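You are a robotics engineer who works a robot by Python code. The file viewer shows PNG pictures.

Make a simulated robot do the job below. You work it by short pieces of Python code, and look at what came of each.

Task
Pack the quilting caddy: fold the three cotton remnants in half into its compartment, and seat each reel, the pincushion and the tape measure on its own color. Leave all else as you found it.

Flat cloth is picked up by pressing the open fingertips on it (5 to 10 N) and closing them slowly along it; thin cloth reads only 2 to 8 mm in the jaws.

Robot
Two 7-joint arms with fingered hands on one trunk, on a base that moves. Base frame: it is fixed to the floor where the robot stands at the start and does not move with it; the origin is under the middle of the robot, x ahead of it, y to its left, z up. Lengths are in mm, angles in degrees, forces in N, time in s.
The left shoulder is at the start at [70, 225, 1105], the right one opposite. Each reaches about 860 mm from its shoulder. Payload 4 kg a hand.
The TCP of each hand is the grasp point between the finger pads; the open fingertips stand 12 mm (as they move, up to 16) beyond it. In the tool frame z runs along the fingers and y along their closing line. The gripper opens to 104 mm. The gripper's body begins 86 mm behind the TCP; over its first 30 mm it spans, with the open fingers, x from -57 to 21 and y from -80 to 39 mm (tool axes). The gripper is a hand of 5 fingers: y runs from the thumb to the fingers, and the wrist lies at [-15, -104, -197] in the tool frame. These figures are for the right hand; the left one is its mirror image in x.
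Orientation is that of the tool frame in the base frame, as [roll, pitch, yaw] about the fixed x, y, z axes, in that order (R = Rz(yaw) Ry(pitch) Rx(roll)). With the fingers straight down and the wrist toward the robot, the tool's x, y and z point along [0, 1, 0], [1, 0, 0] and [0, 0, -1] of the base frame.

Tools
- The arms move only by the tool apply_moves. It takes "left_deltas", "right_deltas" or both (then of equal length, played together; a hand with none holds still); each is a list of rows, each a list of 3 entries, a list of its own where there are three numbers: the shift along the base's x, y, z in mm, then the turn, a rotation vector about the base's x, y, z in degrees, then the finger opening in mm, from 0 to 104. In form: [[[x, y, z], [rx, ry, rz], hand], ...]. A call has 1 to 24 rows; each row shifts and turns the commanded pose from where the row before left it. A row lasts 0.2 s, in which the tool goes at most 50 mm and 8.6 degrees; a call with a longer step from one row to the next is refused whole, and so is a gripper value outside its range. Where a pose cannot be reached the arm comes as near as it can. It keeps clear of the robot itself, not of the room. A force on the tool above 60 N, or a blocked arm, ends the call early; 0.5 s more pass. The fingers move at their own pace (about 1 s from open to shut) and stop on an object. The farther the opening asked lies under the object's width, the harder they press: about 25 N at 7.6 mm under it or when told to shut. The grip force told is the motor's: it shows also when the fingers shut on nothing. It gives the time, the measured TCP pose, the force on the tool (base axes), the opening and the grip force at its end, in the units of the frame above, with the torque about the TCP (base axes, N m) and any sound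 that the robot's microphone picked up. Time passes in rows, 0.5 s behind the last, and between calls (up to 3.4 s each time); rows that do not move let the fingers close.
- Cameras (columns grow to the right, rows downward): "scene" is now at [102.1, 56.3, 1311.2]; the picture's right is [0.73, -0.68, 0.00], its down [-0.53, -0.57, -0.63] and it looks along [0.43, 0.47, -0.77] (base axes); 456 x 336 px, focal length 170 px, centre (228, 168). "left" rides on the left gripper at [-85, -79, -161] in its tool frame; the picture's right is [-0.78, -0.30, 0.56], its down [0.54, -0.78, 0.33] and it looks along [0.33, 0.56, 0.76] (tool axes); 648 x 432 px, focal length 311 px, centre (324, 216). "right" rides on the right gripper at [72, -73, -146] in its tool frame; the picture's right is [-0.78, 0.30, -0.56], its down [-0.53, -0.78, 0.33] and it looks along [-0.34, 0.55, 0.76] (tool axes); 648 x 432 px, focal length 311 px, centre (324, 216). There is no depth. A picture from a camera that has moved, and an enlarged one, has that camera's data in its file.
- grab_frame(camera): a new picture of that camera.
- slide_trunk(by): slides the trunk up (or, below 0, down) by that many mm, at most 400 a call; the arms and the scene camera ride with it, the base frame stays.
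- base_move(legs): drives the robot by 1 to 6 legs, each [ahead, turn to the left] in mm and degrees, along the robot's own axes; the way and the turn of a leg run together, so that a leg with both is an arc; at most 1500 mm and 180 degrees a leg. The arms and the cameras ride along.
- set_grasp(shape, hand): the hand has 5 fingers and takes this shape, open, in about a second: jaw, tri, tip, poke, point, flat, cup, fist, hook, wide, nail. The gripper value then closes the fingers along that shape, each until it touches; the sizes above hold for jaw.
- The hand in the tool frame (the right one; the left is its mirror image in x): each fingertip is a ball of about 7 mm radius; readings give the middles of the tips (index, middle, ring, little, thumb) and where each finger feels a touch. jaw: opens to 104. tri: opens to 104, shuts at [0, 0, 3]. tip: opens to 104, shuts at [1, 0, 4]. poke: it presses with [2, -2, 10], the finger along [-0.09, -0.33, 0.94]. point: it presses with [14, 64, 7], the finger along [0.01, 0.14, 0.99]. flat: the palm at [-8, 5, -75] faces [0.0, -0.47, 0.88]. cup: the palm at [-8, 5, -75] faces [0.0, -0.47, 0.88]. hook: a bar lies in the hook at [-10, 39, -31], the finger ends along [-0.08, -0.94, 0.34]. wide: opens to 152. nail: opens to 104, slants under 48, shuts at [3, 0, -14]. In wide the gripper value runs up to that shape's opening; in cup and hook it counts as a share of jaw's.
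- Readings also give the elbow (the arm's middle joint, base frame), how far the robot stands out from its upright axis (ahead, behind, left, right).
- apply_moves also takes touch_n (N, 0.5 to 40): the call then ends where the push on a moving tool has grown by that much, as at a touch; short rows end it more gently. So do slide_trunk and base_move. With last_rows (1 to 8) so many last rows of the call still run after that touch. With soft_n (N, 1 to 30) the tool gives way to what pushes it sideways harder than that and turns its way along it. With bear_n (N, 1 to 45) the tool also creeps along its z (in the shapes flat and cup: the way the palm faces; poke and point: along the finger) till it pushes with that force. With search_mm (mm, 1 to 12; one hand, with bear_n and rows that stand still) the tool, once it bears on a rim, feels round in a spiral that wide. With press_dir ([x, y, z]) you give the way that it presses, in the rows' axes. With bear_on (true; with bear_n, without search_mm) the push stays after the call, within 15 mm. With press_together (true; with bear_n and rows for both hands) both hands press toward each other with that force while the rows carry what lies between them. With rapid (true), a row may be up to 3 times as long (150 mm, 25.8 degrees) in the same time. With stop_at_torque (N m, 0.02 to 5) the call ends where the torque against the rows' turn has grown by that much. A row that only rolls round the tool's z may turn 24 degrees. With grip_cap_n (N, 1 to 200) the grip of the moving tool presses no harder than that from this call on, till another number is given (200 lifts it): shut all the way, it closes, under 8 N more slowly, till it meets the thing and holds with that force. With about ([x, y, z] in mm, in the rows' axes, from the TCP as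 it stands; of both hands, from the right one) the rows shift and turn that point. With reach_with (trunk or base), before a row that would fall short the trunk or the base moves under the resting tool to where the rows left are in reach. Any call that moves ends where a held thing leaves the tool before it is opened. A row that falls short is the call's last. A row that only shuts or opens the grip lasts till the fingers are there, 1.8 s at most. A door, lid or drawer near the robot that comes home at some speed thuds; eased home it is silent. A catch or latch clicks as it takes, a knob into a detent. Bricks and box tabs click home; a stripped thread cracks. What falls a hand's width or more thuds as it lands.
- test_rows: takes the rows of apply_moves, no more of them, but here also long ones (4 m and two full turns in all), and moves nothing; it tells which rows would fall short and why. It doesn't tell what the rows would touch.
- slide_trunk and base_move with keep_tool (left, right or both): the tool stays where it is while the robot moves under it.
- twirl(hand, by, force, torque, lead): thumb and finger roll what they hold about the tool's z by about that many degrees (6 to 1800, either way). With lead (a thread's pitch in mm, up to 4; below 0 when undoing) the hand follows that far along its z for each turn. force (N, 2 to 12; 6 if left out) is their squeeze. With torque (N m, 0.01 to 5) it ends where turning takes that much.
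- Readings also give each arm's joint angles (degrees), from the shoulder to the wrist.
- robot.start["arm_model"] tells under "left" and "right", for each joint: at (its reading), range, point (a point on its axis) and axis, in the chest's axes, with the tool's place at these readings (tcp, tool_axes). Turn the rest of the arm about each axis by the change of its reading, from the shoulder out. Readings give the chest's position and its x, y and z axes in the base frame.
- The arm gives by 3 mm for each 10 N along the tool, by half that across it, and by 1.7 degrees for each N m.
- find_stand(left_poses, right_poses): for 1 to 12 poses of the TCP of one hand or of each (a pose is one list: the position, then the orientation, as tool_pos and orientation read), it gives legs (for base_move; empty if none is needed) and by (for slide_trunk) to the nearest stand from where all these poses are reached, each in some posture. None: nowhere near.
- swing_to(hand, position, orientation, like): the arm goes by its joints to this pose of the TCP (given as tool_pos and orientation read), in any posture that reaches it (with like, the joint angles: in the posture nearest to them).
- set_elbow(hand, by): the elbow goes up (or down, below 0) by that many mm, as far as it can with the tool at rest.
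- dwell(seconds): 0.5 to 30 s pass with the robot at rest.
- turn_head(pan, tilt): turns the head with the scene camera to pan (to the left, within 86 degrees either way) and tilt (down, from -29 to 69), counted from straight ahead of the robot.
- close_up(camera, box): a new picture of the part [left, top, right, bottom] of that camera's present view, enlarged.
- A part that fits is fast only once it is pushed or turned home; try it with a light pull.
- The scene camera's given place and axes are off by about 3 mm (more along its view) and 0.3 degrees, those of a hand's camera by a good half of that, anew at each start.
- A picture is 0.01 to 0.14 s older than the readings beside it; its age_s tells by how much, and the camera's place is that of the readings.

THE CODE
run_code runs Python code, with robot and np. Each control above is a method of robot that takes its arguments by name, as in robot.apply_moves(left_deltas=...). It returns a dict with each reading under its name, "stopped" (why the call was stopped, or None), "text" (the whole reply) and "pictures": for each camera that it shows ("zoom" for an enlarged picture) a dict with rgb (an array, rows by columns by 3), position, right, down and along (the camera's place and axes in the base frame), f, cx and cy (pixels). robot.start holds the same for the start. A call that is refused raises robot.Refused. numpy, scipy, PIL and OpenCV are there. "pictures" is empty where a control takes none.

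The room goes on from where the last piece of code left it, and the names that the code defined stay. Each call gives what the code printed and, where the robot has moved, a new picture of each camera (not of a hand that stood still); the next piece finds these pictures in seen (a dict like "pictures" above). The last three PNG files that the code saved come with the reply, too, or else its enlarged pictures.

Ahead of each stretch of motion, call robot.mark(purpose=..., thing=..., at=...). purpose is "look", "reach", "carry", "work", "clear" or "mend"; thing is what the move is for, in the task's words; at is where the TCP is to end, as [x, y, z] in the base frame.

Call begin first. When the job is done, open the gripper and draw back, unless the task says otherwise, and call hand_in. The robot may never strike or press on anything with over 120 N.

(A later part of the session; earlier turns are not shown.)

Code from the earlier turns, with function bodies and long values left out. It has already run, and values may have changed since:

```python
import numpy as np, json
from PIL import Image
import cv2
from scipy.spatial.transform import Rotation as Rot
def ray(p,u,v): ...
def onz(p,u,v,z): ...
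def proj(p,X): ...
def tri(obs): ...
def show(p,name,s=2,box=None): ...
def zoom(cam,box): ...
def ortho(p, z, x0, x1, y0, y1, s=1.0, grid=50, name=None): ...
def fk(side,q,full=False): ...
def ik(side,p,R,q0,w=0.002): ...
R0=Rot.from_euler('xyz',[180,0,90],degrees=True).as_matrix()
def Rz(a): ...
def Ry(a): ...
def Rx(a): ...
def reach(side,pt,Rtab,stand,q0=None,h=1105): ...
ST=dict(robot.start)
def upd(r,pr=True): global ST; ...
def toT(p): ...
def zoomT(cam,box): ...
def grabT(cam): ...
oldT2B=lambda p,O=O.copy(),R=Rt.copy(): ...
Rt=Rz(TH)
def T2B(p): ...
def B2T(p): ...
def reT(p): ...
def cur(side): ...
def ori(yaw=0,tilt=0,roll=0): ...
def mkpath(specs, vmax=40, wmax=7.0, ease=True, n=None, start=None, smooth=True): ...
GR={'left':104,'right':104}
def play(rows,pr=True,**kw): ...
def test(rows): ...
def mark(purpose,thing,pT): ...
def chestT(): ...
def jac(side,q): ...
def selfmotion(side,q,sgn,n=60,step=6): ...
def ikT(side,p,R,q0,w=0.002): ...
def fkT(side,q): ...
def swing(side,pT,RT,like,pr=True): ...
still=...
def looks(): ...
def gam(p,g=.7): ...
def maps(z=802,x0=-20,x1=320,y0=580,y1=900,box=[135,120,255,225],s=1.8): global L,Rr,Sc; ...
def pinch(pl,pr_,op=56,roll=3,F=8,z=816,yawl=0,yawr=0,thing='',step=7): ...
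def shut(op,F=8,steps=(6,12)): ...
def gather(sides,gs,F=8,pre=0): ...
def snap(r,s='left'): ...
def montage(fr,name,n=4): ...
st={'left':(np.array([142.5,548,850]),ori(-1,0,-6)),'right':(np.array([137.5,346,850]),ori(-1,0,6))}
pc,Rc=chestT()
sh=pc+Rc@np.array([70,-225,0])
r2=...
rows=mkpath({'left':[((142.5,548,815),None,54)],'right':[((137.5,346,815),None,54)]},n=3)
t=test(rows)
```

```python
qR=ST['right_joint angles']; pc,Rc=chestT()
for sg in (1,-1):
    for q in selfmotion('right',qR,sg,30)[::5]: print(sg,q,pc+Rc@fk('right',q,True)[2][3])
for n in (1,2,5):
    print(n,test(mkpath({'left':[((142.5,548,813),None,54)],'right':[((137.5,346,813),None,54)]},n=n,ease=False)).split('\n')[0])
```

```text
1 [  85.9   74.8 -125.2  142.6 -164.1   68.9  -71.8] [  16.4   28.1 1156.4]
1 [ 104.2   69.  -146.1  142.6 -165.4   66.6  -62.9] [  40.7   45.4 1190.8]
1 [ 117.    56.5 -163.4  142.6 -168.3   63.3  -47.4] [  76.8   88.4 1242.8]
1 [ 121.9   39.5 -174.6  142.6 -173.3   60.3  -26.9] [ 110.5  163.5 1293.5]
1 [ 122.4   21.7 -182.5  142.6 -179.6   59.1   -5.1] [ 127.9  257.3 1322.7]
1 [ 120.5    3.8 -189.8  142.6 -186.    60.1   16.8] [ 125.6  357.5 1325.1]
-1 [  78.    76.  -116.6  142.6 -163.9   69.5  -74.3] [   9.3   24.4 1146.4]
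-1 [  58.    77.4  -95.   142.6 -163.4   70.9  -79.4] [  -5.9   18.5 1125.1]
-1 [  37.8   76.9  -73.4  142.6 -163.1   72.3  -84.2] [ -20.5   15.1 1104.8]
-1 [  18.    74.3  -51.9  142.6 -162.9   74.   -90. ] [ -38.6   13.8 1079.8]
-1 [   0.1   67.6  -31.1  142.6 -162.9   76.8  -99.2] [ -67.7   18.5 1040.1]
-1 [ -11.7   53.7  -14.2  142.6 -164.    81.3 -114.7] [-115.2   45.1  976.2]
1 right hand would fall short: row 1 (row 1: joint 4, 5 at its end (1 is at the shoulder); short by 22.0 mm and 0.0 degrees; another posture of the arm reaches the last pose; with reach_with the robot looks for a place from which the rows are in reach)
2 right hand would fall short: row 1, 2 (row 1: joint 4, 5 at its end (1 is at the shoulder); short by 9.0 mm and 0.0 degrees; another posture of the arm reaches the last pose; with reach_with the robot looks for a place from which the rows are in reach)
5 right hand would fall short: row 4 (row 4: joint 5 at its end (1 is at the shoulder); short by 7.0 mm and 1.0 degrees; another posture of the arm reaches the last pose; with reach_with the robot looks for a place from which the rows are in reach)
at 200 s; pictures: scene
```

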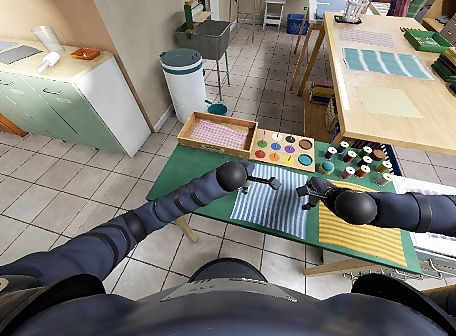

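```python
import itertools
def ik_free(side,p,R,q0):
    pc,Rc=chestT(); p=Rc.T@(np.array(p,float)-pc); R=Rc.T@R; q=np.array(q0,float)
    for _ in range(25):
        pp,RR=fk(side,q); e=np.r_[p-pp,200*Rot.from_matrix(R@RR.T).as_rotvec()]
        dq=np.linalg.pinv(jac(side,q))@e; q=q+dq*min(1,8/max(1e-9,np.abs(dq).max()))
    return q
for yaw,tilt,roll in [(-1,0,6),(-1,0,0),(-1,0,12),(-1,0,18),(-8,0,6),(6,0,6),(-1,-4,6)]:
    print(yaw,tilt,roll,ik_free('right',(137.5,346,812),ori(yaw,tilt,roll),qR))
```

```text
-1 0 6 [  78.5   73.1 -122.5  139.6 -168.5   67.9  -69.5]
-1 0 0 [  79.2   68.1 -122.3  139.6 -165.1   76.1  -71. ]
-1 0 12 [  77.4   77.7 -122.7  139.  -172.2   59.5  -67.2]
-1 0 18 [  76.2   81.6 -123.   137.8 -176.4   50.9  -63.7]
-8 0 6 [  77.3   70.1 -121.5  139.9 -167.2   74.9  -62.6]
6 0 6 [  79.7   76.  -123.4  138.9 -168.8   60.8  -76.8]
-1 -4 6 [  80.7   73.4 -121.7  138.3 -161.    65.6  -73.1]
at 200 s; pictures: none, as the robot has not moved
```

```python
def ikS(side,p,R,q0,hd,h=1175,base=(-292,503)):
    Rb=Rz(hd); p=Rb.T@(np.array(p,float)-[base[0],base[1],h]); R=Rb.T@R; q=np.array(q0,float)
    for _ in range(40):
        pp,RR=fk(side,q); e=np.r_[p-pp,200*Rot.from_matrix(R@RR.T).as_rotvec()]
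        if np.linalg.norm(e)<.05: break
        dq=np.linalg.pinv(jac(side,q),1e-3)@e; q=q+dq*min(1,8/max(1e-9,np.abs(dq).max()))
    return q,round(float(np.linalg.norm(e)),1)
q0=[88,25,-105,90,-130,70,-80]
for hd in (15,0,-10,-22):
    print('hd',hd)
    for nm,p,R in [('blue',(137.5,346,812),ori(0,0,5)),('yel',(138,55,812),ori(0,0,5)),('boxhi',(440,628,975),ori(0,10,5)),('boxlo',(325,628,840),ori(0,10,5)),('white',(308,55,835),R0),('tape',(445,40,815),R0),('pegP',(437,525,860),R0),('pegY',(323,405,845),R0)]:
        print('  ',nm,*ikS('right',p,R,q0,hd))
# joint-space paths for turning the wrist over
for qt in ([10,20,-30,135,0,-85,35],[25,40,-55,138,8,-80,65],[50,65,-90,140,15,-72,95]):
    q,e=ikT('right',(137.5,346,845),ori(-1,0,6),qt); print('target',q,e)
    for s in np.linspace(0,1,7):
        pp,RR,pts=fkT('right',(1-s)*np.array(qR)+s*q); print('   ',pp,RR[:,2]*10,'wrist',pts[5])
```

```text
hd 15
   blue [  80.2   72.  -123.9  139.3 -167.7   68.1  -70.5] 0.0
   yel [  66.2  113.9 -109.7  113.8 -126.9   12.9 -136.4] 0.0
   boxhi [  94.2   15.1 -102.4   67.8 -128.1   62.9  -96.9] 0.0
   boxlo [  83.6   17.  -110.1   88.4 -146.7   70.4  -71. ] 0.0
   white [  92.3   91.5 -117.8   91.3 -109.    29.7 -151.9] 0.0
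   tape [  78.    64.4 -107.8   48.1  -68.9   28.6 -187.7] 0.0
   pegP [  86.7   24.4 -106.8   68.2 -123.7   57.  -104.5] 0.0
   pegY [  89.    51.  -112.9  106.3 -138.3   61.5  -89.9] 0.0
hd 0
   blue [  81.8   50.9 -118.6  129.9 -158.8   66.1  -75.8] 0.0
   yel [  89.1   93.2 -121.   110.4 -122.4   25.1 -142.2] 0.0
   boxhi [  90.7  -12.   -99.1   40.2 -122.7   55.4 -112.2] 0.0
   boxlo [  81.5   -3.5 -108.7   71.3 -143.7   63.1  -80.5] 0.0
   white [  91.6   65.6 -118.5   82.4 -105.    28.8 -150.2] 0.0
   tape [  74.1   32.4  -91.6   18.7  -70.9   38.8 -202.3] 0.0
   pegP [  82.8   -2.7 -103.    41.4 -117.3   52.6 -121.1] 0.0
   pegY [  87.3   28.4 -109.9   91.9 -133.    58.2  -97.1] 0.0
hd -10
   blue [  82.2   38.1 -116.   122.6 -153.9   63.1  -80.5] 0.0
   yel [  93.2   75.3 -125.1  105.4 -121.5   24.5 -138.1] 0.0
   boxhi [  86.9  -33.   -96.3   14.3 -117.6   49.1 -128.4] 17.7
   boxlo [  79.2  -17.5 -108.4   57.9 -141.2   57.2  -88.5] 0.0
   white [  88.    48.9 -113.8   73.   -99.1   30.1 -156.1] 0.0
   tape [  73.2   12.1  -83.5    2.   -73.9   42.1 -210.6] 47.2
   pegP [  77.7  -26.6  -98.7   10.  -111.    47.9 -142.1] 18.2
   pegY [  86.1   13.8 -108.3   80.8 -129.1   55.3 -104. ] 0.0
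hd -22
   blue [  82.4   23.6 -113.8  113.2 -148.4   58.6  -87.2] 0.0
   yel [  92.2   54.8 -123.8   96.7 -114.2   23.1 -140.9] 0.0
   boxhi [  83.5  -46.8  -95.5    3.9 -117.1   46.9 -134.5] 77.1
   boxlo [  74.2  -35.7 -108.9   37.4 -136.7   48.7 -101.7] 0.0
   white [  82.8   28.6 -105.3   57.2  -92.1   34.2 -168.9] 0.0
   tape [  73.    -2.   -84.7    1.9  -82.8   40.6 -199.5] 95.7
   pegP [  75.9  -34.  -100.5   13.4 -114.1   49.  -138.6] 73.3
   pegY [  83.9   -3.7 -106.7   65.5 -123.7   51.5 -115. ] 0.0
target [-13.7  25.1   1.6 142.   12.6 -91.   35.3] 6.898286986264205
    [139.  346.5 838.1] [ 0.1  1.  -9.9] wrist [  33.   312.3 1032.1]
    [ 26.4 511.4 879.6] [-4.8  6.9 -5.4] wrist [  32.8  355.7 1040.2]
    [ -14.5  610.1 1034.4] [-3.8  8.5  3.5] wrist [  28.3  391.1 1051.4]
    [  77.2  601.1 1167.1] [3.7 5.2 7.7] wrist [  28.   408.7 1064. ]
    [ 215.2  511.9 1146.1] [9.7 0.5 2.4] wrist [  35.5  402.1 1070.4]
    [252.7 411.  990.8] [ 7.5 -1.2 -6.5] wrist [  44.8  369.  1061.9]
    [142.6 346.2 841.6] [-0.1  1.1 -9.9] wrist [  40.8  311.7 1037.8]
target [ 19.9  74.6 -51.6 142.   20.7 -73.8  88.8] 6.902232271244156
    [139.  346.5 838.1] [ 0.1  1.  -9.9] wrist [  33.   312.3 1032.1]
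    [ 44.  449.  851.6] [-3.6  7.2 -5.9] wrist [  33.6  317.8 1032.5]
    [ 29.1 522.5 935.5] [-0.6 10.   0.4] wrist [  34.5  321.3 1033.2]
    [ 95.7 534.9 998. ] [6.  7.8 1.5] wrist [  35.7  322.4 1034.1]
    [174.6 490.7 985.7] [ 8.8  3.6 -3.2] wrist [  37.1  321.2 1035.2]
    [197.5 418.8 915.4] [ 5.4  1.  -8.4] wrist [  38.9  317.6 1036.4]
    [142.6 346.2 841.6] [-0.1  1.1 -9.9] wrist [  40.7  311.7 1037.8]
target [ 58.7  77.6 -93.5 142.   20.2 -70.3  98.8] 6.877733589107881
    [139.  346.5 838.1] [ 0.1  1.  -9.9] wrist [  33.   312.3 1032.1]
    [ 46.6 437.  846.9] [-3.5  7.1 -6.1] wrist [  34.1  313.2 1032.8]
    [ 29.7 505.6 918.8] [-0.4 10.  -0.5] wrist [  35.3  313.6 1033.6]
    [ 87.5 522.4 972.1] [5.9 8.1 0.2] wrist [  36.5  313.7 1034.5]
    [158.1 487.4 962.7] [ 8.2  3.9 -4.3] wrist [  37.9  313.4 1035.6]
    [183.5 421.6 904.8] [ 4.8  1.3 -8.7] wrist [  39.2  312.7 1036.6]
    [142.5 346.2 841.6] [-0.1  1.1 -9.9] wrist [  40.7  311.7 1037.8]
at 200 s; pictures: none, as the robot has not moved
```

```python
mark('reach','blue cotton remnant',(142.5,548,838))
r=upd(robot.base_move(legs=[[0,-16]],keep_tool='both'))
rows=mkpath({'left':[((142.5,548,815),ori(-1,0,-6),54)],'right':[((137.5,346,815),ori(-1,0,5),54)]},n=3)
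print(test(rows).split('\n')[0])
maps(z=801,x0=-20,x1=320,y0=290,y1=610,box=[170,140,290,240])
```

```text
t 203.7 stop None base [-78.5, 609.9, 11.5] chest z 1175.3
  left T [142.7 548.  837.7] ori [179.8, 5.8, 101.1] F [1.0, -1.0, 0.3] w 53.6 g 0.1 elbT [-70.6 847.  906. ] q [26.5, 24.4, -53.6, 125.9, 7.9, -95.7, 61.5]
  right T [138.  347.1 837.4] ori [-179.8, -6.2, 101.4] F [-0.6, -0.7, -1.4] w 52.6 g 0.0 elbT [ -10.8   25.9 1145. ] q [84.2, 51.9, -116.3, 132.2, -154.4, 66.9, -77.2]
every row is in reach
at 204 s; pictures: scene, b.png, c.png
```

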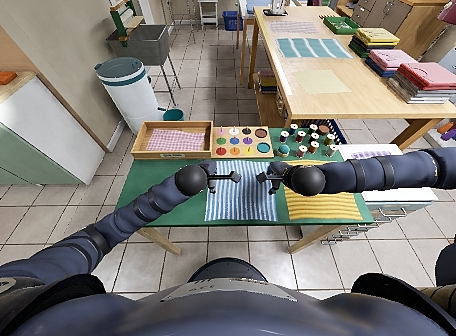

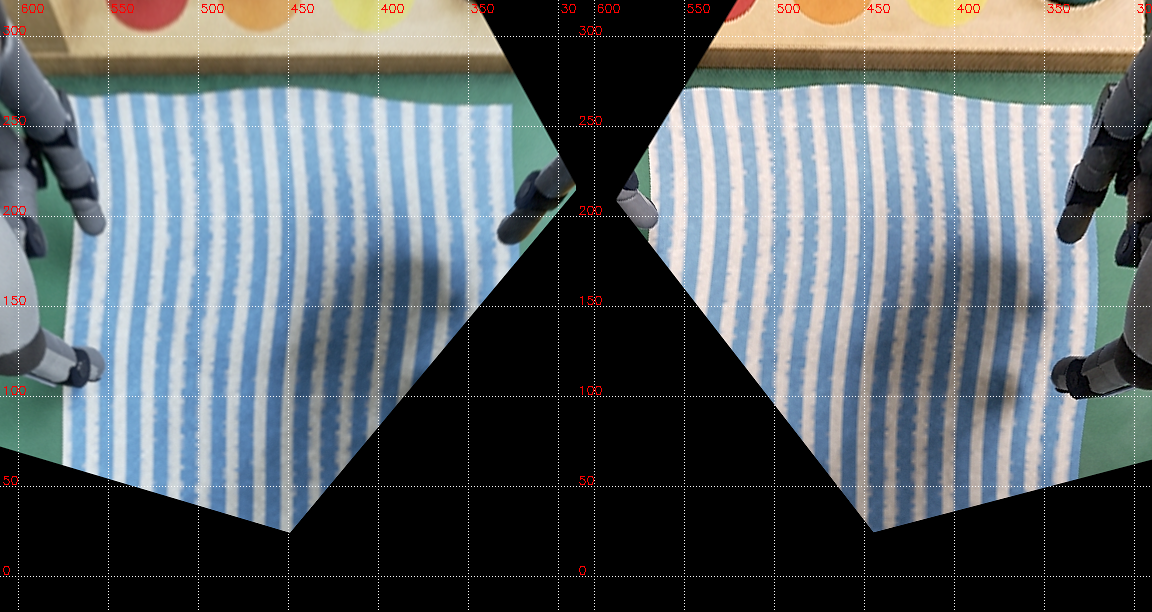

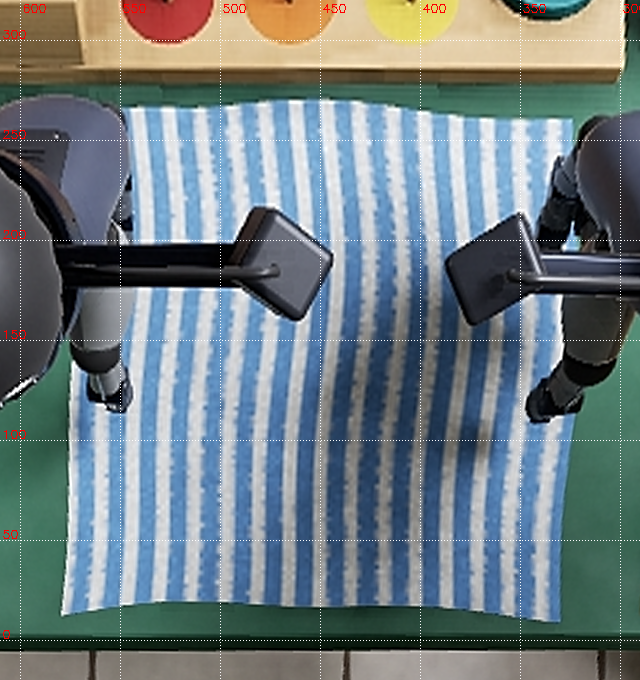

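```python
r=play(rows,pr=False)
r=play({'left_deltas':still(4,54),'right_deltas':still(4,54)},bear_n=7)
print(r['left_fingertips'],r['right_fingertips'])
mark('work','blue cotton remnant',(142.5,548,812))
r=gather(['left','right'],[48,42,36,30,24,18,12,6,0,0,0],F=7)
maps(z=801,x0=-20,x1=320,y0=290,y1=610,box=[170,140,290,240]); looks()
```

```text
>> left joints allow a turn about the tool's z of: [250.0, -40.0] | right joints allow a turn about the tool's z of: [300.0, -60.0]
t 205.7 stop None base [-78.5, 609.9, 11.5] chest z 1175.5
  left T [142.7 547.8 812.4] ori [179.8, 5.9, 101.2] F [0.2, 1.6, 7.2] w 53.6 g 0.1 elbT [-82.1 850.6 901. ] q [24.1, 25.0, -54.7, 123.2, 5.6, -91.0, 62.0]
  right T [137.4 347.2 812.5] ori [180.0, -5.1, 101.1] F [-0.6, 0.3, 7.3] w 52.6 g 0.1 elbT [  -5.    33.8 1130. ] q [80.6, 50.0, -117.1, 129.5, -158.4, 67.2, -75.6]
  >> left_mean force: [0.58, 1.2, 4.16] | right_mean force: [-0.3, 0.84, 3.59] | left joints allow a turn about the tool's z of: [250.0, -50.0] | right joints allow a turn about the tool's z of: [300.0, -60.0]
[[-0.2, 34.3, 4.0], [8.5, -3.4, -46.7], [24.6, -6.5, -54.8], [35.9, -8.3, -62.7], [-0.1, -34.5, 3.2]] [[-0.2, 34.1, 4.3], [-8.8, -4.1, -46.5], [-24.4, -6.6, -54.5], [-35.7, -7.1, -61.9], [-1.2, -35.3, 2.9]]
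206.8 stopped in row 2 (left hand): the held thing left the tool; the commanded pose is now the measured one [(41.8, 0.0, 5.3), (38.5, 0.0, 4.7)]
208.3 stopped in row 1 (right hand): the held thing left the tool; the commanded pose is now the measured one [(48.2, 0.1, -0.8), (36.4, 0.1, 6.3)]
209.6 stopped in row 1 (right hand): the held thing left the tool; the commanded pose is now the measured one [(23.0, 20.0, -1.8), (27.7, 0.0, 5.1)]
211.8 stopped in row 3 (left hand): the held thing left the tool; the commanded pose is now the measured one [(11.2, 23.2, -0.2), (13.0, 17.2, 0.4)]
213.9 None [(0.0, 25.3, 4.6), (6.1, 24.6, 8.5)]
left [143.9 545.4 811.7] [[-2.1, 0.3, 3.4], [8.4, -3.2, -51.0], [25.4, -6.7, -60.0], [35.8, -8.0, -65.9], [1.0, -7.2, 2.8]]
right [137.2 349.1 812.3] [[2.0, 6.9, 3.2], [-8.6, -3.1, -57.6], [-25.4, -4.0, -65.8], [-37.1, -5.3, -70.1], [1.3, -6.5, 0.6]]
at 217 s; pictures: scene, right, left, b.png, c.png, a.png
```

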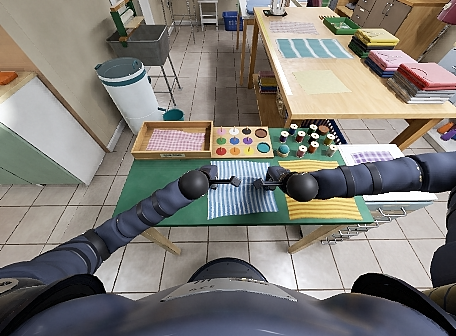

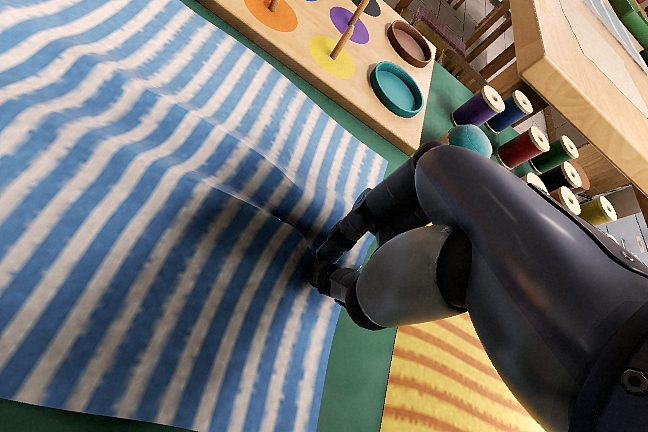

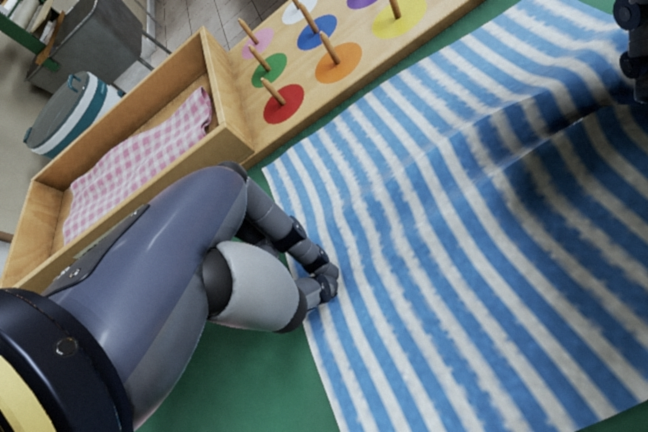

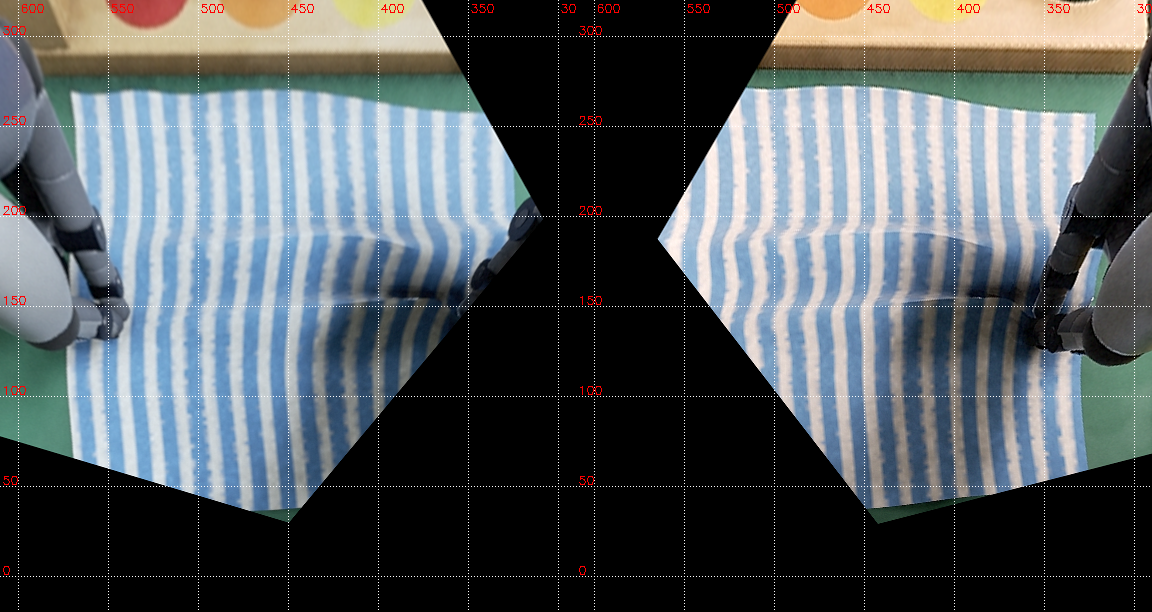

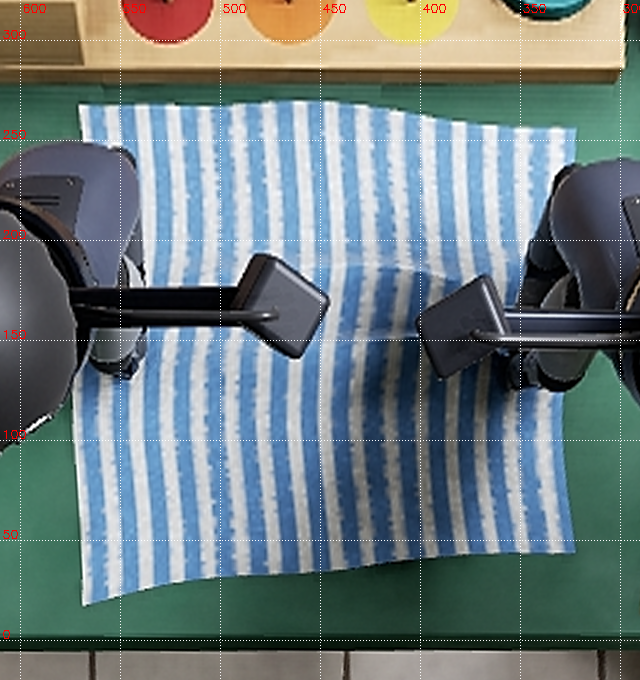

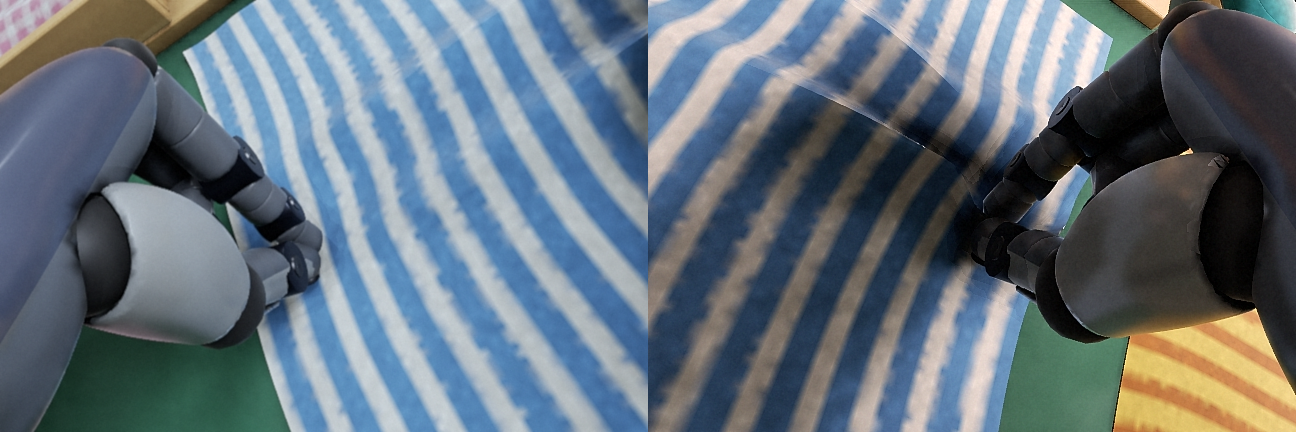

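```python
mark('mend','blue cotton remnant',(140,546,832))
r=play(mkpath({'left':[((143,546,828),None,0),((140,546,834),None,70)],'right':[((137.5,349,830),None,0),((138,349,848),None,0)]},n=6,ease=False))
maps(z=801,x0=-20,x1=320,y0=290,y1=610,box=[170,140,290,240]); looks()
```

```text
t 219.0 stop None base [-78.5, 609.9, 11.5] chest z 1175.3
  left T [141.  547.2 830.8] ori [180.0, 6.1, 101.2] F [0.0, -0.4, -0.3] w 52.6 g 0.1 elbT [-75.9 846.1 902. ] q [25.2, 24.2, -53.4, 125.4, 7.0, -94.6, 61.2]
  right T [137.7 347.8 843.3] ori [179.8, -5.3, 101.2] F [-1.2, 1.5, -3.2] w 4.3 g 25.2 elbT [  -9.4   27.6 1144. ] q [84.1, 51.6, -115.0, 132.9, -153.8, 69.1, -77.8]
  >> left joints allow a turn about the tool's z of: [250.0, -30.0] | right joints allow a turn about the tool's z of: [300.0, -60.0]
at 219 s; pictures: scene, right, left, b.png, c.png, a.png
```

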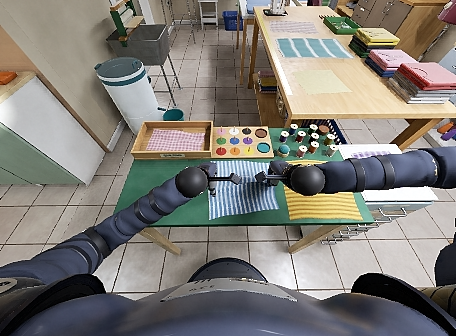

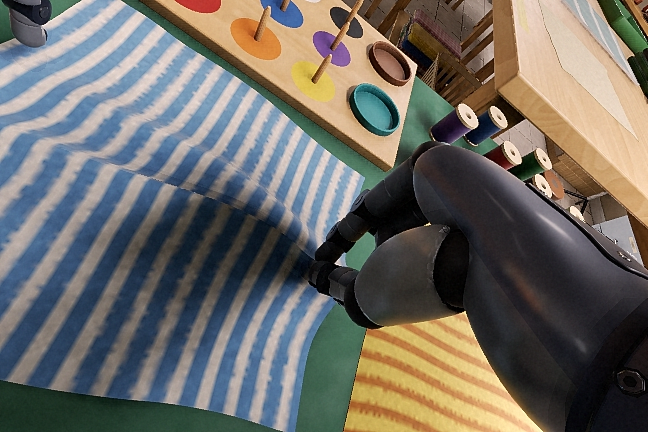

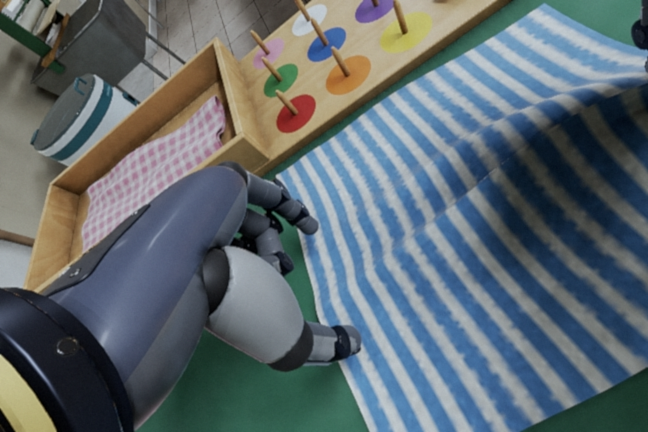

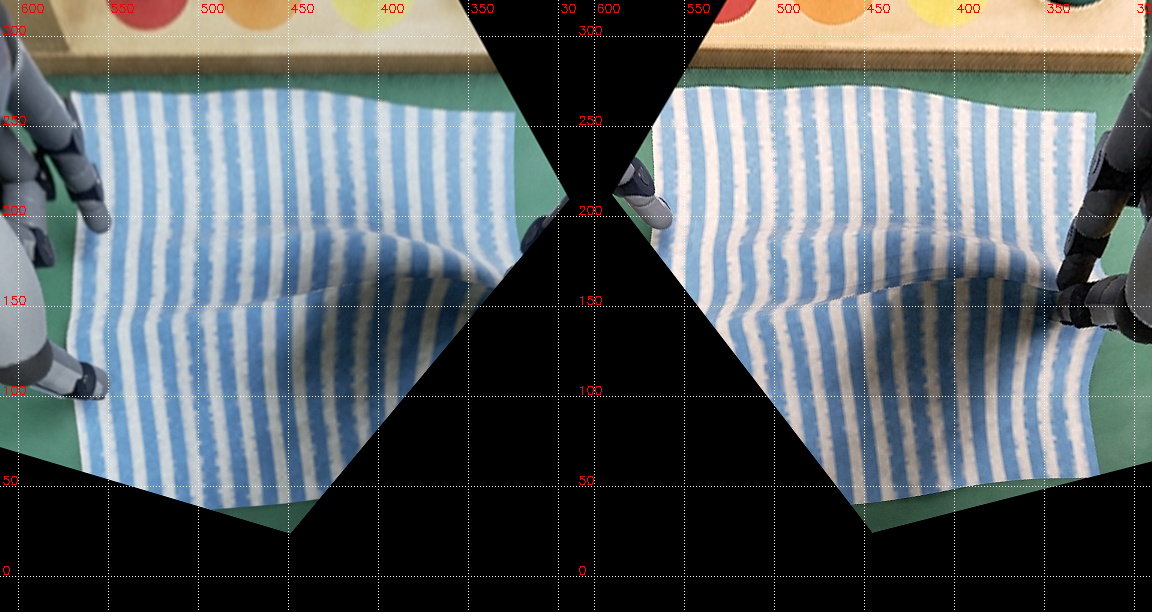

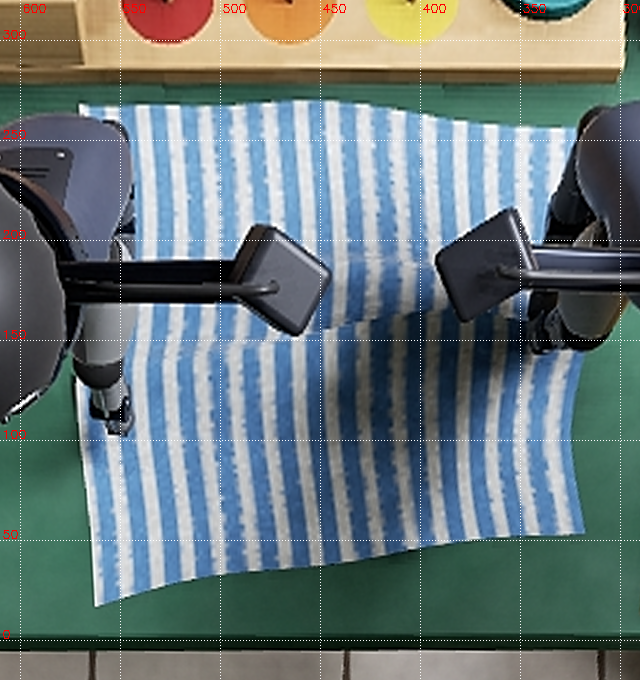

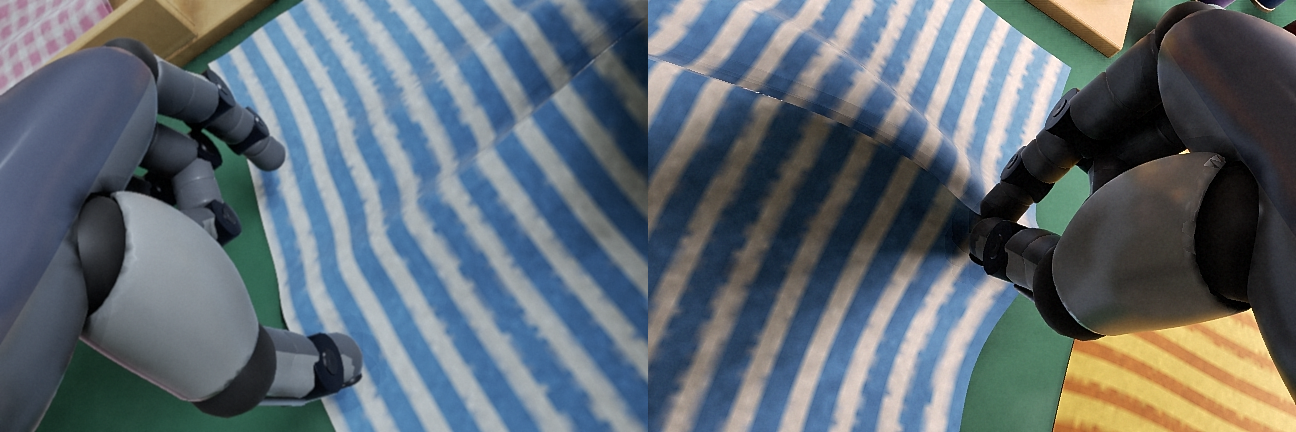

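```python
def sweep(P1,P2,x0,x1,y0,y1,zs,s=2,win=(41,9)):
    best=None;sc=[]
    for z in zs:
        a=cv2.cvtColor(ortho(P1,z,x0,x1,y0,y1,s,0),cv2.COLOR_RGB2GRAY).astype(np.float32); b=cv2.cvtColor(ortho(P2,z,x0,x1,y0,y1,s,0),cv2.COLOR_RGB2GRAY).astype(np.float32)
        a=cv2.GaussianBlur(a,(0,0),1);b=cv2.GaussianBlur(b,(0,0),1)
        m=lambda x: cv2.blur(x,win)
        ma,mb=m(a),m(b); c=(m(a*b)-ma*mb)/np.sqrt((m(a*a)-ma**2+1)*(m(b*b)-mb**2+1)); sc.append(c)
    sc=np.array(sc); return np.array(zs)[sc.argmax(0)],sc.max(0)
L=grabT('left');Rr=grabT('right')
H,C=sweep(L,Rr,20,280,380,540,np.arange(797,838,1.0))
for b in (510,480,450,420,400):
    col=int((540-b)*2); prof=H[::-1,col][::10]; print(b,(prof-800).astype(int))
print('a',np.arange(20,280,5))
im=np.clip((H-797)*6,0,255).astype(np.uint8); im=cv2.applyColorMap(im,cv2.COLORMAP_TURBO)[...,::-1].copy(); im[C<.6]=0
Image.fromarray(np.hstack([im,ortho(L,801,20,280,380,540,2,50)])).save('a.png')
```

```text
510 [27 27 27 27 36 36 34 34 34 34 34 34 34 34 34 34 34 -3 -2  1  0  3  6  8  9 37  3  1  1  1  3  5 36  5 35  0 35 35 35 -2 -2 36 -3 -2 -2 -3 -3 -2 -2
 -3 30 27]
480 [ 6  6 37 37  6  6 -3 -2  5 15 22 32 -3  1  1  1  1  2  2  3  4  6  8 10 13 37  6  2  0  1  3  5  7  6 36  0 -1 -2 -3 -3 -2 -3 -3 35 -3 -3 -3 -3 -3
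 -3 -3 -1]
450 [16 35 37  5 -1  1  1  1  1  1  1  0  0  0  1  1  2  3  5  6  7  8 10 13 15 16 37  8  2  2  4  6  8 34 34 34 -2 -3 -3 -3 -3 -3 34 -3 -3 -3 -3 -3 -3
 -3 -3 25]
420 [ 6  6 33 -1 18  4 36 -3  1  2  0  2  2  2  3  3  5  6  7  8 10 11 13 15 17 20 19 15 11  9 11 11 11  9 33 33 -3 -3 -3 -3 34 35 -3 -3 -3 -3 37 33 -3
 24 20 16]
400 [18 18 18 36  4 18  4  4  4 -1 -3  8 18 37  2  6  7  9 10 12 13 15 15 17 19 23 24 19 14 12 14 13 34 33 33 33 -3 -3 32 -3 33 33 -3 -3 -3 -3 37 33 28
 24 20 16]
a [ 20  25  30  35  40  45  50  55  60  65  70  75  80  85  90  95 100 105 110 115 120 125 130 135 140 145 150 155 160 165 170 175 180 185 190 195 200
 205 210 215 220 225 230 235 240 245 250 255 260 265 270 275]
at 219 s; pictures: a.png
```

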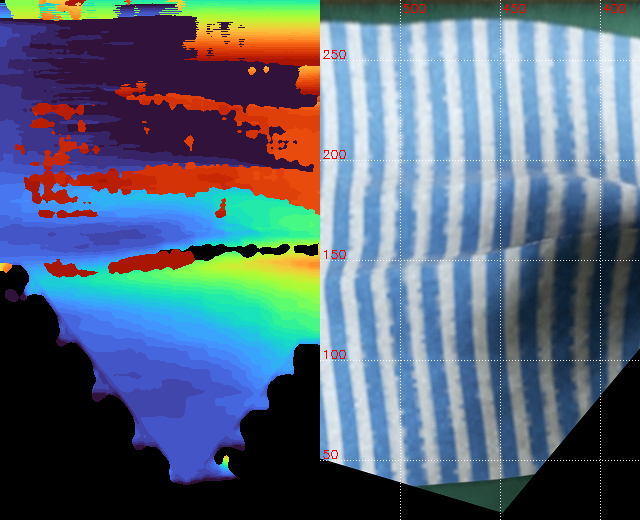

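```python
mark('mend','blue cotton remnant',(139,543,813))
r=play(mkpath({'left':[((139,543,815),ori(1,0,-6),64)]},n=3),pr=False)
r=play({'left_deltas':still(4,64)},bear_n=6)
print(r['left_fingertips'])
mark('work','blue cotton remnant',(139,543,812))
r=gather(['left'],[57,50,43,36,29,22,15,8,0,0,0],F=6)
maps(z=801,x0=-20,x1=320,y0=290,y1=610,box=[170,140,290,240]); looks()
```

```text
>> left joints allow a turn about the tool's z of: [250.0, -30.0]
t 221.0 stop None base [-78.5, 609.9, 11.5] chest z 1175.4
  left T [138.9 542.3 812.2] ori [-180.0, 6.2, 103.1] F [0.0, 1.2, 7.9] w 65.2 g 0.1 elbT [-85.2 841.  896. ] q [23.3, 23.2, -54.7, 123.2, 3.5, -92.9, 63.2]
  right T [137.7 348.  843.4] ori [179.7, -5.3, 101.2] F [-1.3, 2.1, -1.8] w 4.3 g 25.4 elbT [  -9.4   27.6 1144. ] q [84.1, 51.6, -115.0, 132.8, -153.8, 69.0, -77.8]
  >> left_mean force: [0.05, 1.28, 3.7] | right_mean force: [-1.09, 1.28, -2.42] | left joints allow a turn about the tool's z of: [250.0, -40.0]
[[0.9, 38.8, 3.9], [8.3, -3.1, -46.5], [25.4, -7.2, -56.4], [36.5, -8.3, -62.9], [0.0, -40.5, 3.7]]
222.2 stopped in row 2 (left hand): the held thing left the tool; the commanded pose is now the measured one [(51.1, 0.1, 5.2)]
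257.9 None [(51.8, 0.0, 6.3)]
left [140.  541.5 812.7] [[-0.1, 33.3, 3.5], [9.3, -4.1, -46.9], [24.8, -7.3, -55.2], [36.3, -7.6, -61.4], [0.6, -34.5, 3.4]]
at 258 s; pictures: scene, left, b.png, c.png, a.png
```

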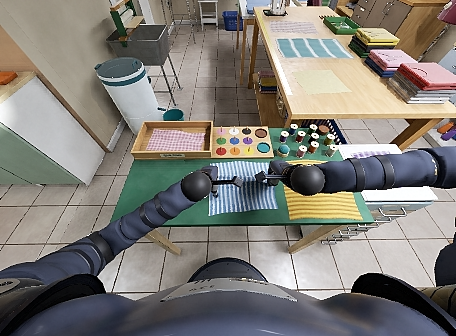

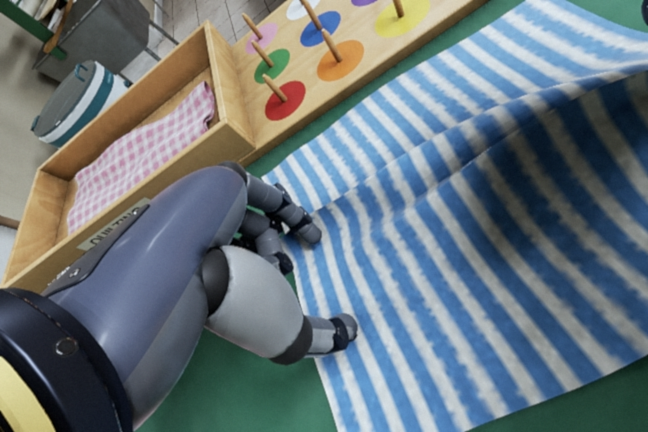

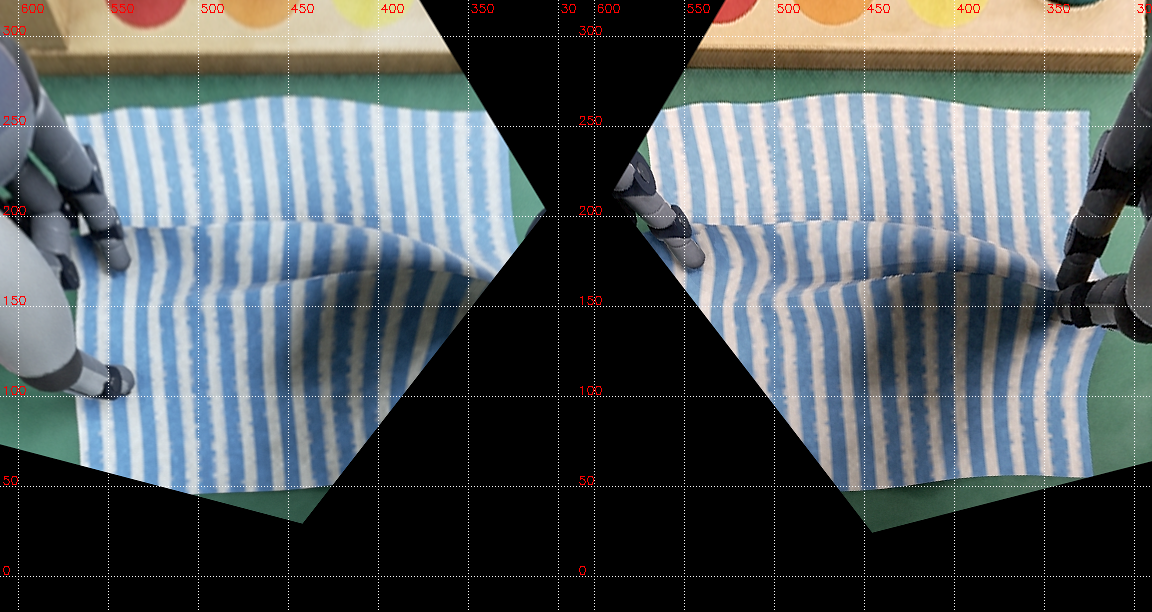

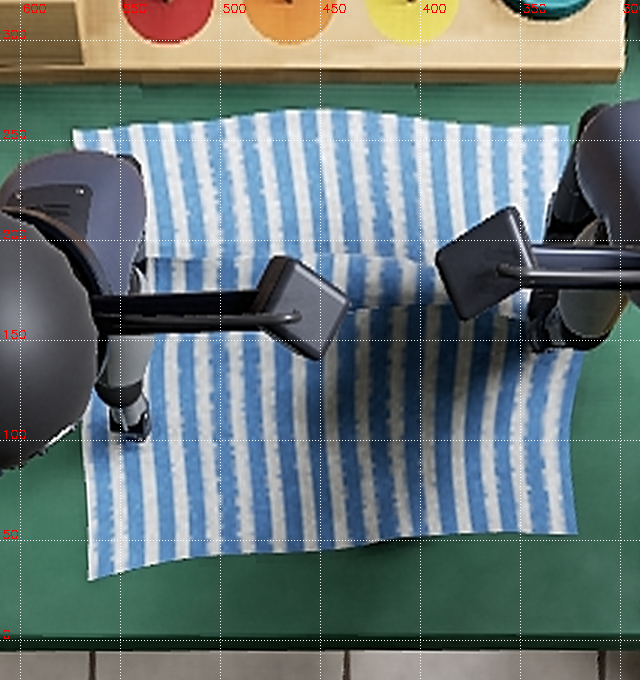

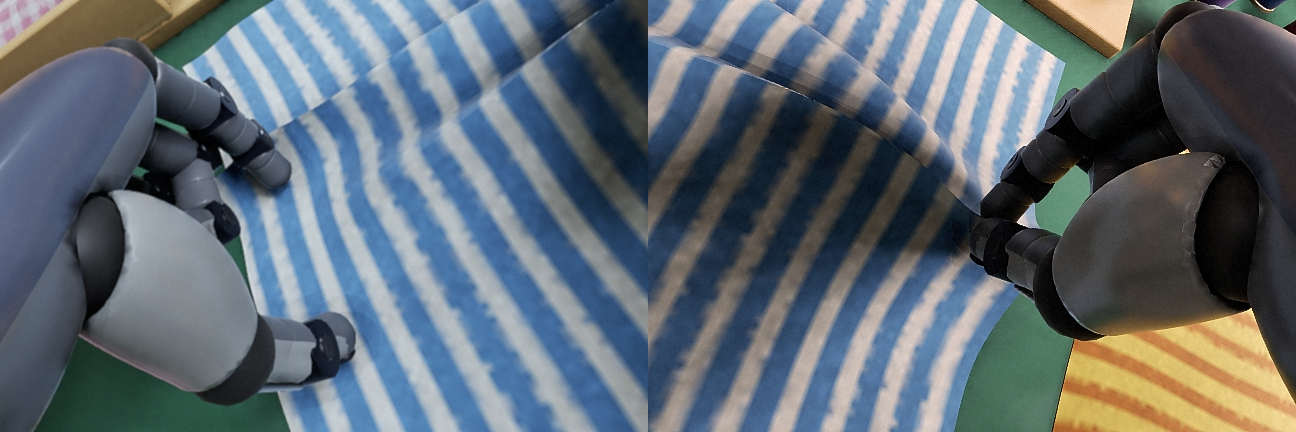

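```python
mark('mend','blue cotton remnant',(143,542,813))
GR['left']=52
r=play({'left_deltas':[[[0,0,6],[0,0,0],60],[[0,0,6],[0,0,0],60],[[float(x) for x in Rt@[3,0,0]],[0,0,0],60],[[0,0,-4],[0,0,0],60],[[0,0,-5],[0,0,0],60]]},pr=False)
r=play({'left_deltas':still(4,60)},bear_n=5)
print(r['left_fingertips'])
L=grabT('left'); im0=ortho(L,801,-20,320,290,610,1.8,50)
mark('work','blue cotton remnant',(143,542,812))
r=play({'left_deltas':still(6,0)},bear_n=5)
print(r['left_fingertips'])
maps(z=801,x0=-20,x1=320,y0=290,y1=610,box=[170,140,290,240]); looks()
```

```text
>> left joints allow a turn about the tool's z of: [250.0, -40.0]
t 260.6 stop None base [-78.5, 609.9, 11.5] chest z 1175.3
  left T [142.1 541.9 812.6] ori [179.6, 6.1, 103.1] F [-0.2, 1.9, 4.5] w 61.2 g 0.1 elbT [-86.8 838.3 893. ] q [22.7, 22.7, -54.0, 122.9, 2.8, -92.7, 62.3]
  right T [138.1 348.  843.4] ori [179.7, -5.3, 101.2] F [-1.8, 0.8, -1.2] w 4.3 g 25.1 elbT [  -9.4   27.6 1144. ] q [84.1, 51.6, -115.0, 132.8, -153.7, 69.0, -77.8]
  >> left_mean force: [-0.38, 1.44, 3.83] | right_mean force: [-2.14, 1.11, -1.13] | left joints allow a turn about the tool's z of: [250.0, -40.0]
[[0.0, 37.3, 4.4], [9.3, -4.1, -46.9], [24.8, -7.3, -55.2], [36.3, -7.6, -61.4], [0.1, -38.5, 3.1]]
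t 262.3 stop None base [-78.5, 609.9, 11.5] chest z 1175.1
  left T [141.7 541.6 809.7] ori [-179.8, 6.0, 103.1] F [0.4, -0.7, 0.3] w 31.7 g 24.8 elbT [-87.  837.3 893. ] q [22.7, 22.6, -53.9, 122.5, 3.3, -92.7, 62.1]
  right T [138.2 347.8 843.2] ori [179.7, -5.3, 101.2] F [-0.8, 0.6, -2.0] w 4.3 g 24.4 elbT [  -9.4   27.6 1144. ] q [84.1, 51.6, -115.0, 132.8, -153.7, 69.0, -77.8]
  >> left_mean force: [0.1, 0.0, 4.45] | right_mean force: [-1.6, 1.0, -1.45] | left joints allow a turn about the tool's z of: [250.0, -40.0]
[[-3.0, 7.3, -2.7], [8.3, -4.2, -50.0], [25.6, -6.7, -58.1], [36.2, -8.5, -64.2], [-2.1, -7.8, -0.9]]
at 263 s; pictures: scene, left, b.png, c.png, a.png
```

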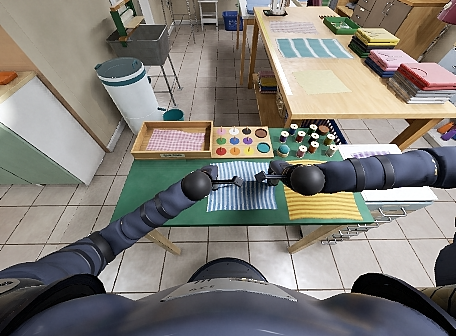

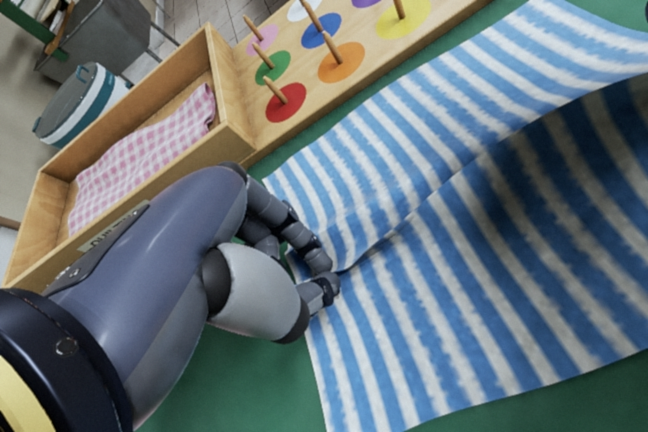

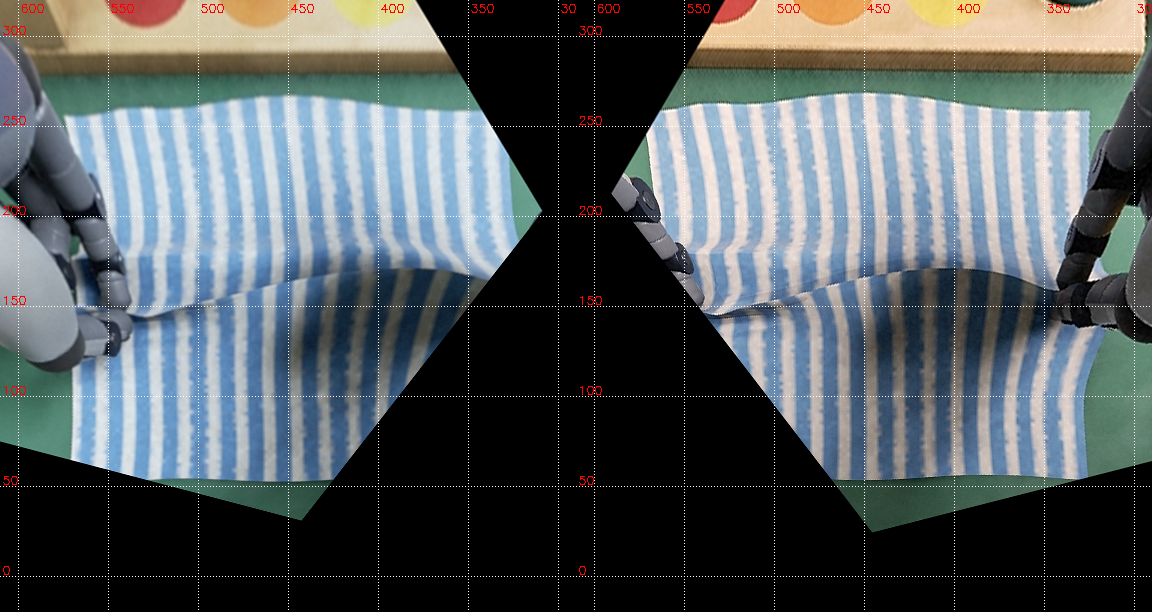

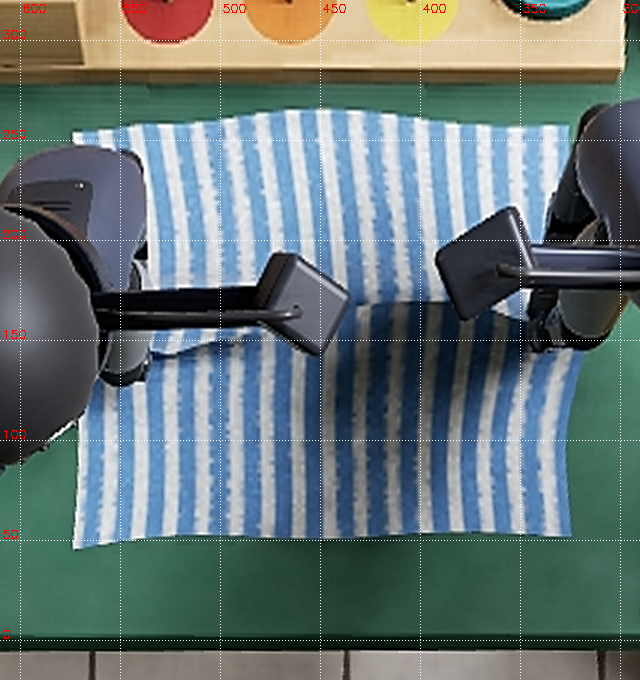

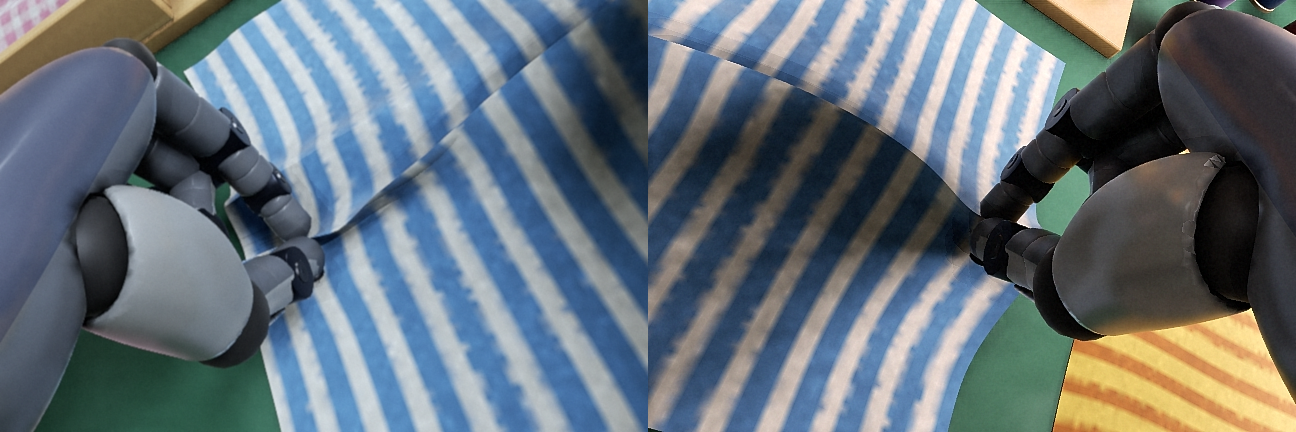

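```python
mark('carry','blue cotton remnant',(425,826,985))
r=play(mkpath({'left':[((141,542,850),ori(0,0,-6),0)],'right':[((138,347,852),ori(0,0,5),0)]},n=6))
print(r['left_fingertips'])
rows=mkpath({'left':[((150,565,900),ori(0,-3,-6),0),((190,680,975),None,0),((290,800,1005),ori(0,4,-6),0),((425,826,990),ori(0,12,-6),0)],
           'right':[((149,369,900),ori(0,-3,5),0),((190,483,975),None,0),((290,603,1005),ori(0,4,5),0),((425,629,990),ori(0,12,5),0)]},vmax=30)
t=test(rows); print(t.split('\n')[0])
if t.startswith('every') and not r['stopped']:
    r=play(rows)
    BOX=[125,105,225,179]
    show(gam(zoom('scene',[115,75,235,165])),'a.png',2)
```

```text
t 264.8 stop None base [-78.5, 609.9, 11.5] chest z 1175.3
  left T [141.1 541.9 850.1] ori [-179.9, 6.0, 102.1] F [0.1, -0.3, -3.0] w 6.8 g 24.8 elbT [-70.1 830.6 899. ] q [25.9, 21.2, -51.5, 126.5, 6.7, -99.3, 59.9]
  right T [138.1 347.1 852.2] ori [179.8, -4.8, 102.2] F [-0.1, 1.4, -3.1] w 4.3 g 25.0 elbT [ -10.8   25.9 1150. ] q [85.6, 52.1, -114.7, 133.6, -152.0, 69.0, -79.6]
  >> left joints allow a turn about the tool's z of: [250.0, -20.0] | right joints allow a turn about the tool's z of: [300.0, -50.0]
[[-2.1, 6.8, 2.2], [8.3, -2.0, -58.8], [24.4, -3.4, -65.4], [37.6, -6.6, -69.3], [-1.3, -7.6, 2.0]]
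every row is in reach
t 269.5 stop None base [-78.5, 609.9, 11.5] chest z 1174.0
  left T [425.8 826.2 988.8] ori [168.0, 6.1, 100.8] F [0.3, -0.7, -2.4] w 6.8 g 24.9 elbT [   6.6  920.4 1029. ] q [53.1, 37.8, -26.0, 78.7, 43.1, -68.1, 16.0]
  right T [425.1 628.5 989.9] ori [168.5, -4.9, 103.5] F [-1.9, 0.2, -1.8] w 2.5 g 24.5 elbT [  99.3  345.8 1175. ] q [90.5, -9.1, -94.1, 49.0, -129.9, 60.1, -108.7]
  >> left joints allow a turn about the tool's z of: [70.0, -120.0] | right joints allow a turn about the tool's z of: [20.0, -40.0]
at 270 s; pictures: scene, right, left, a.png
```

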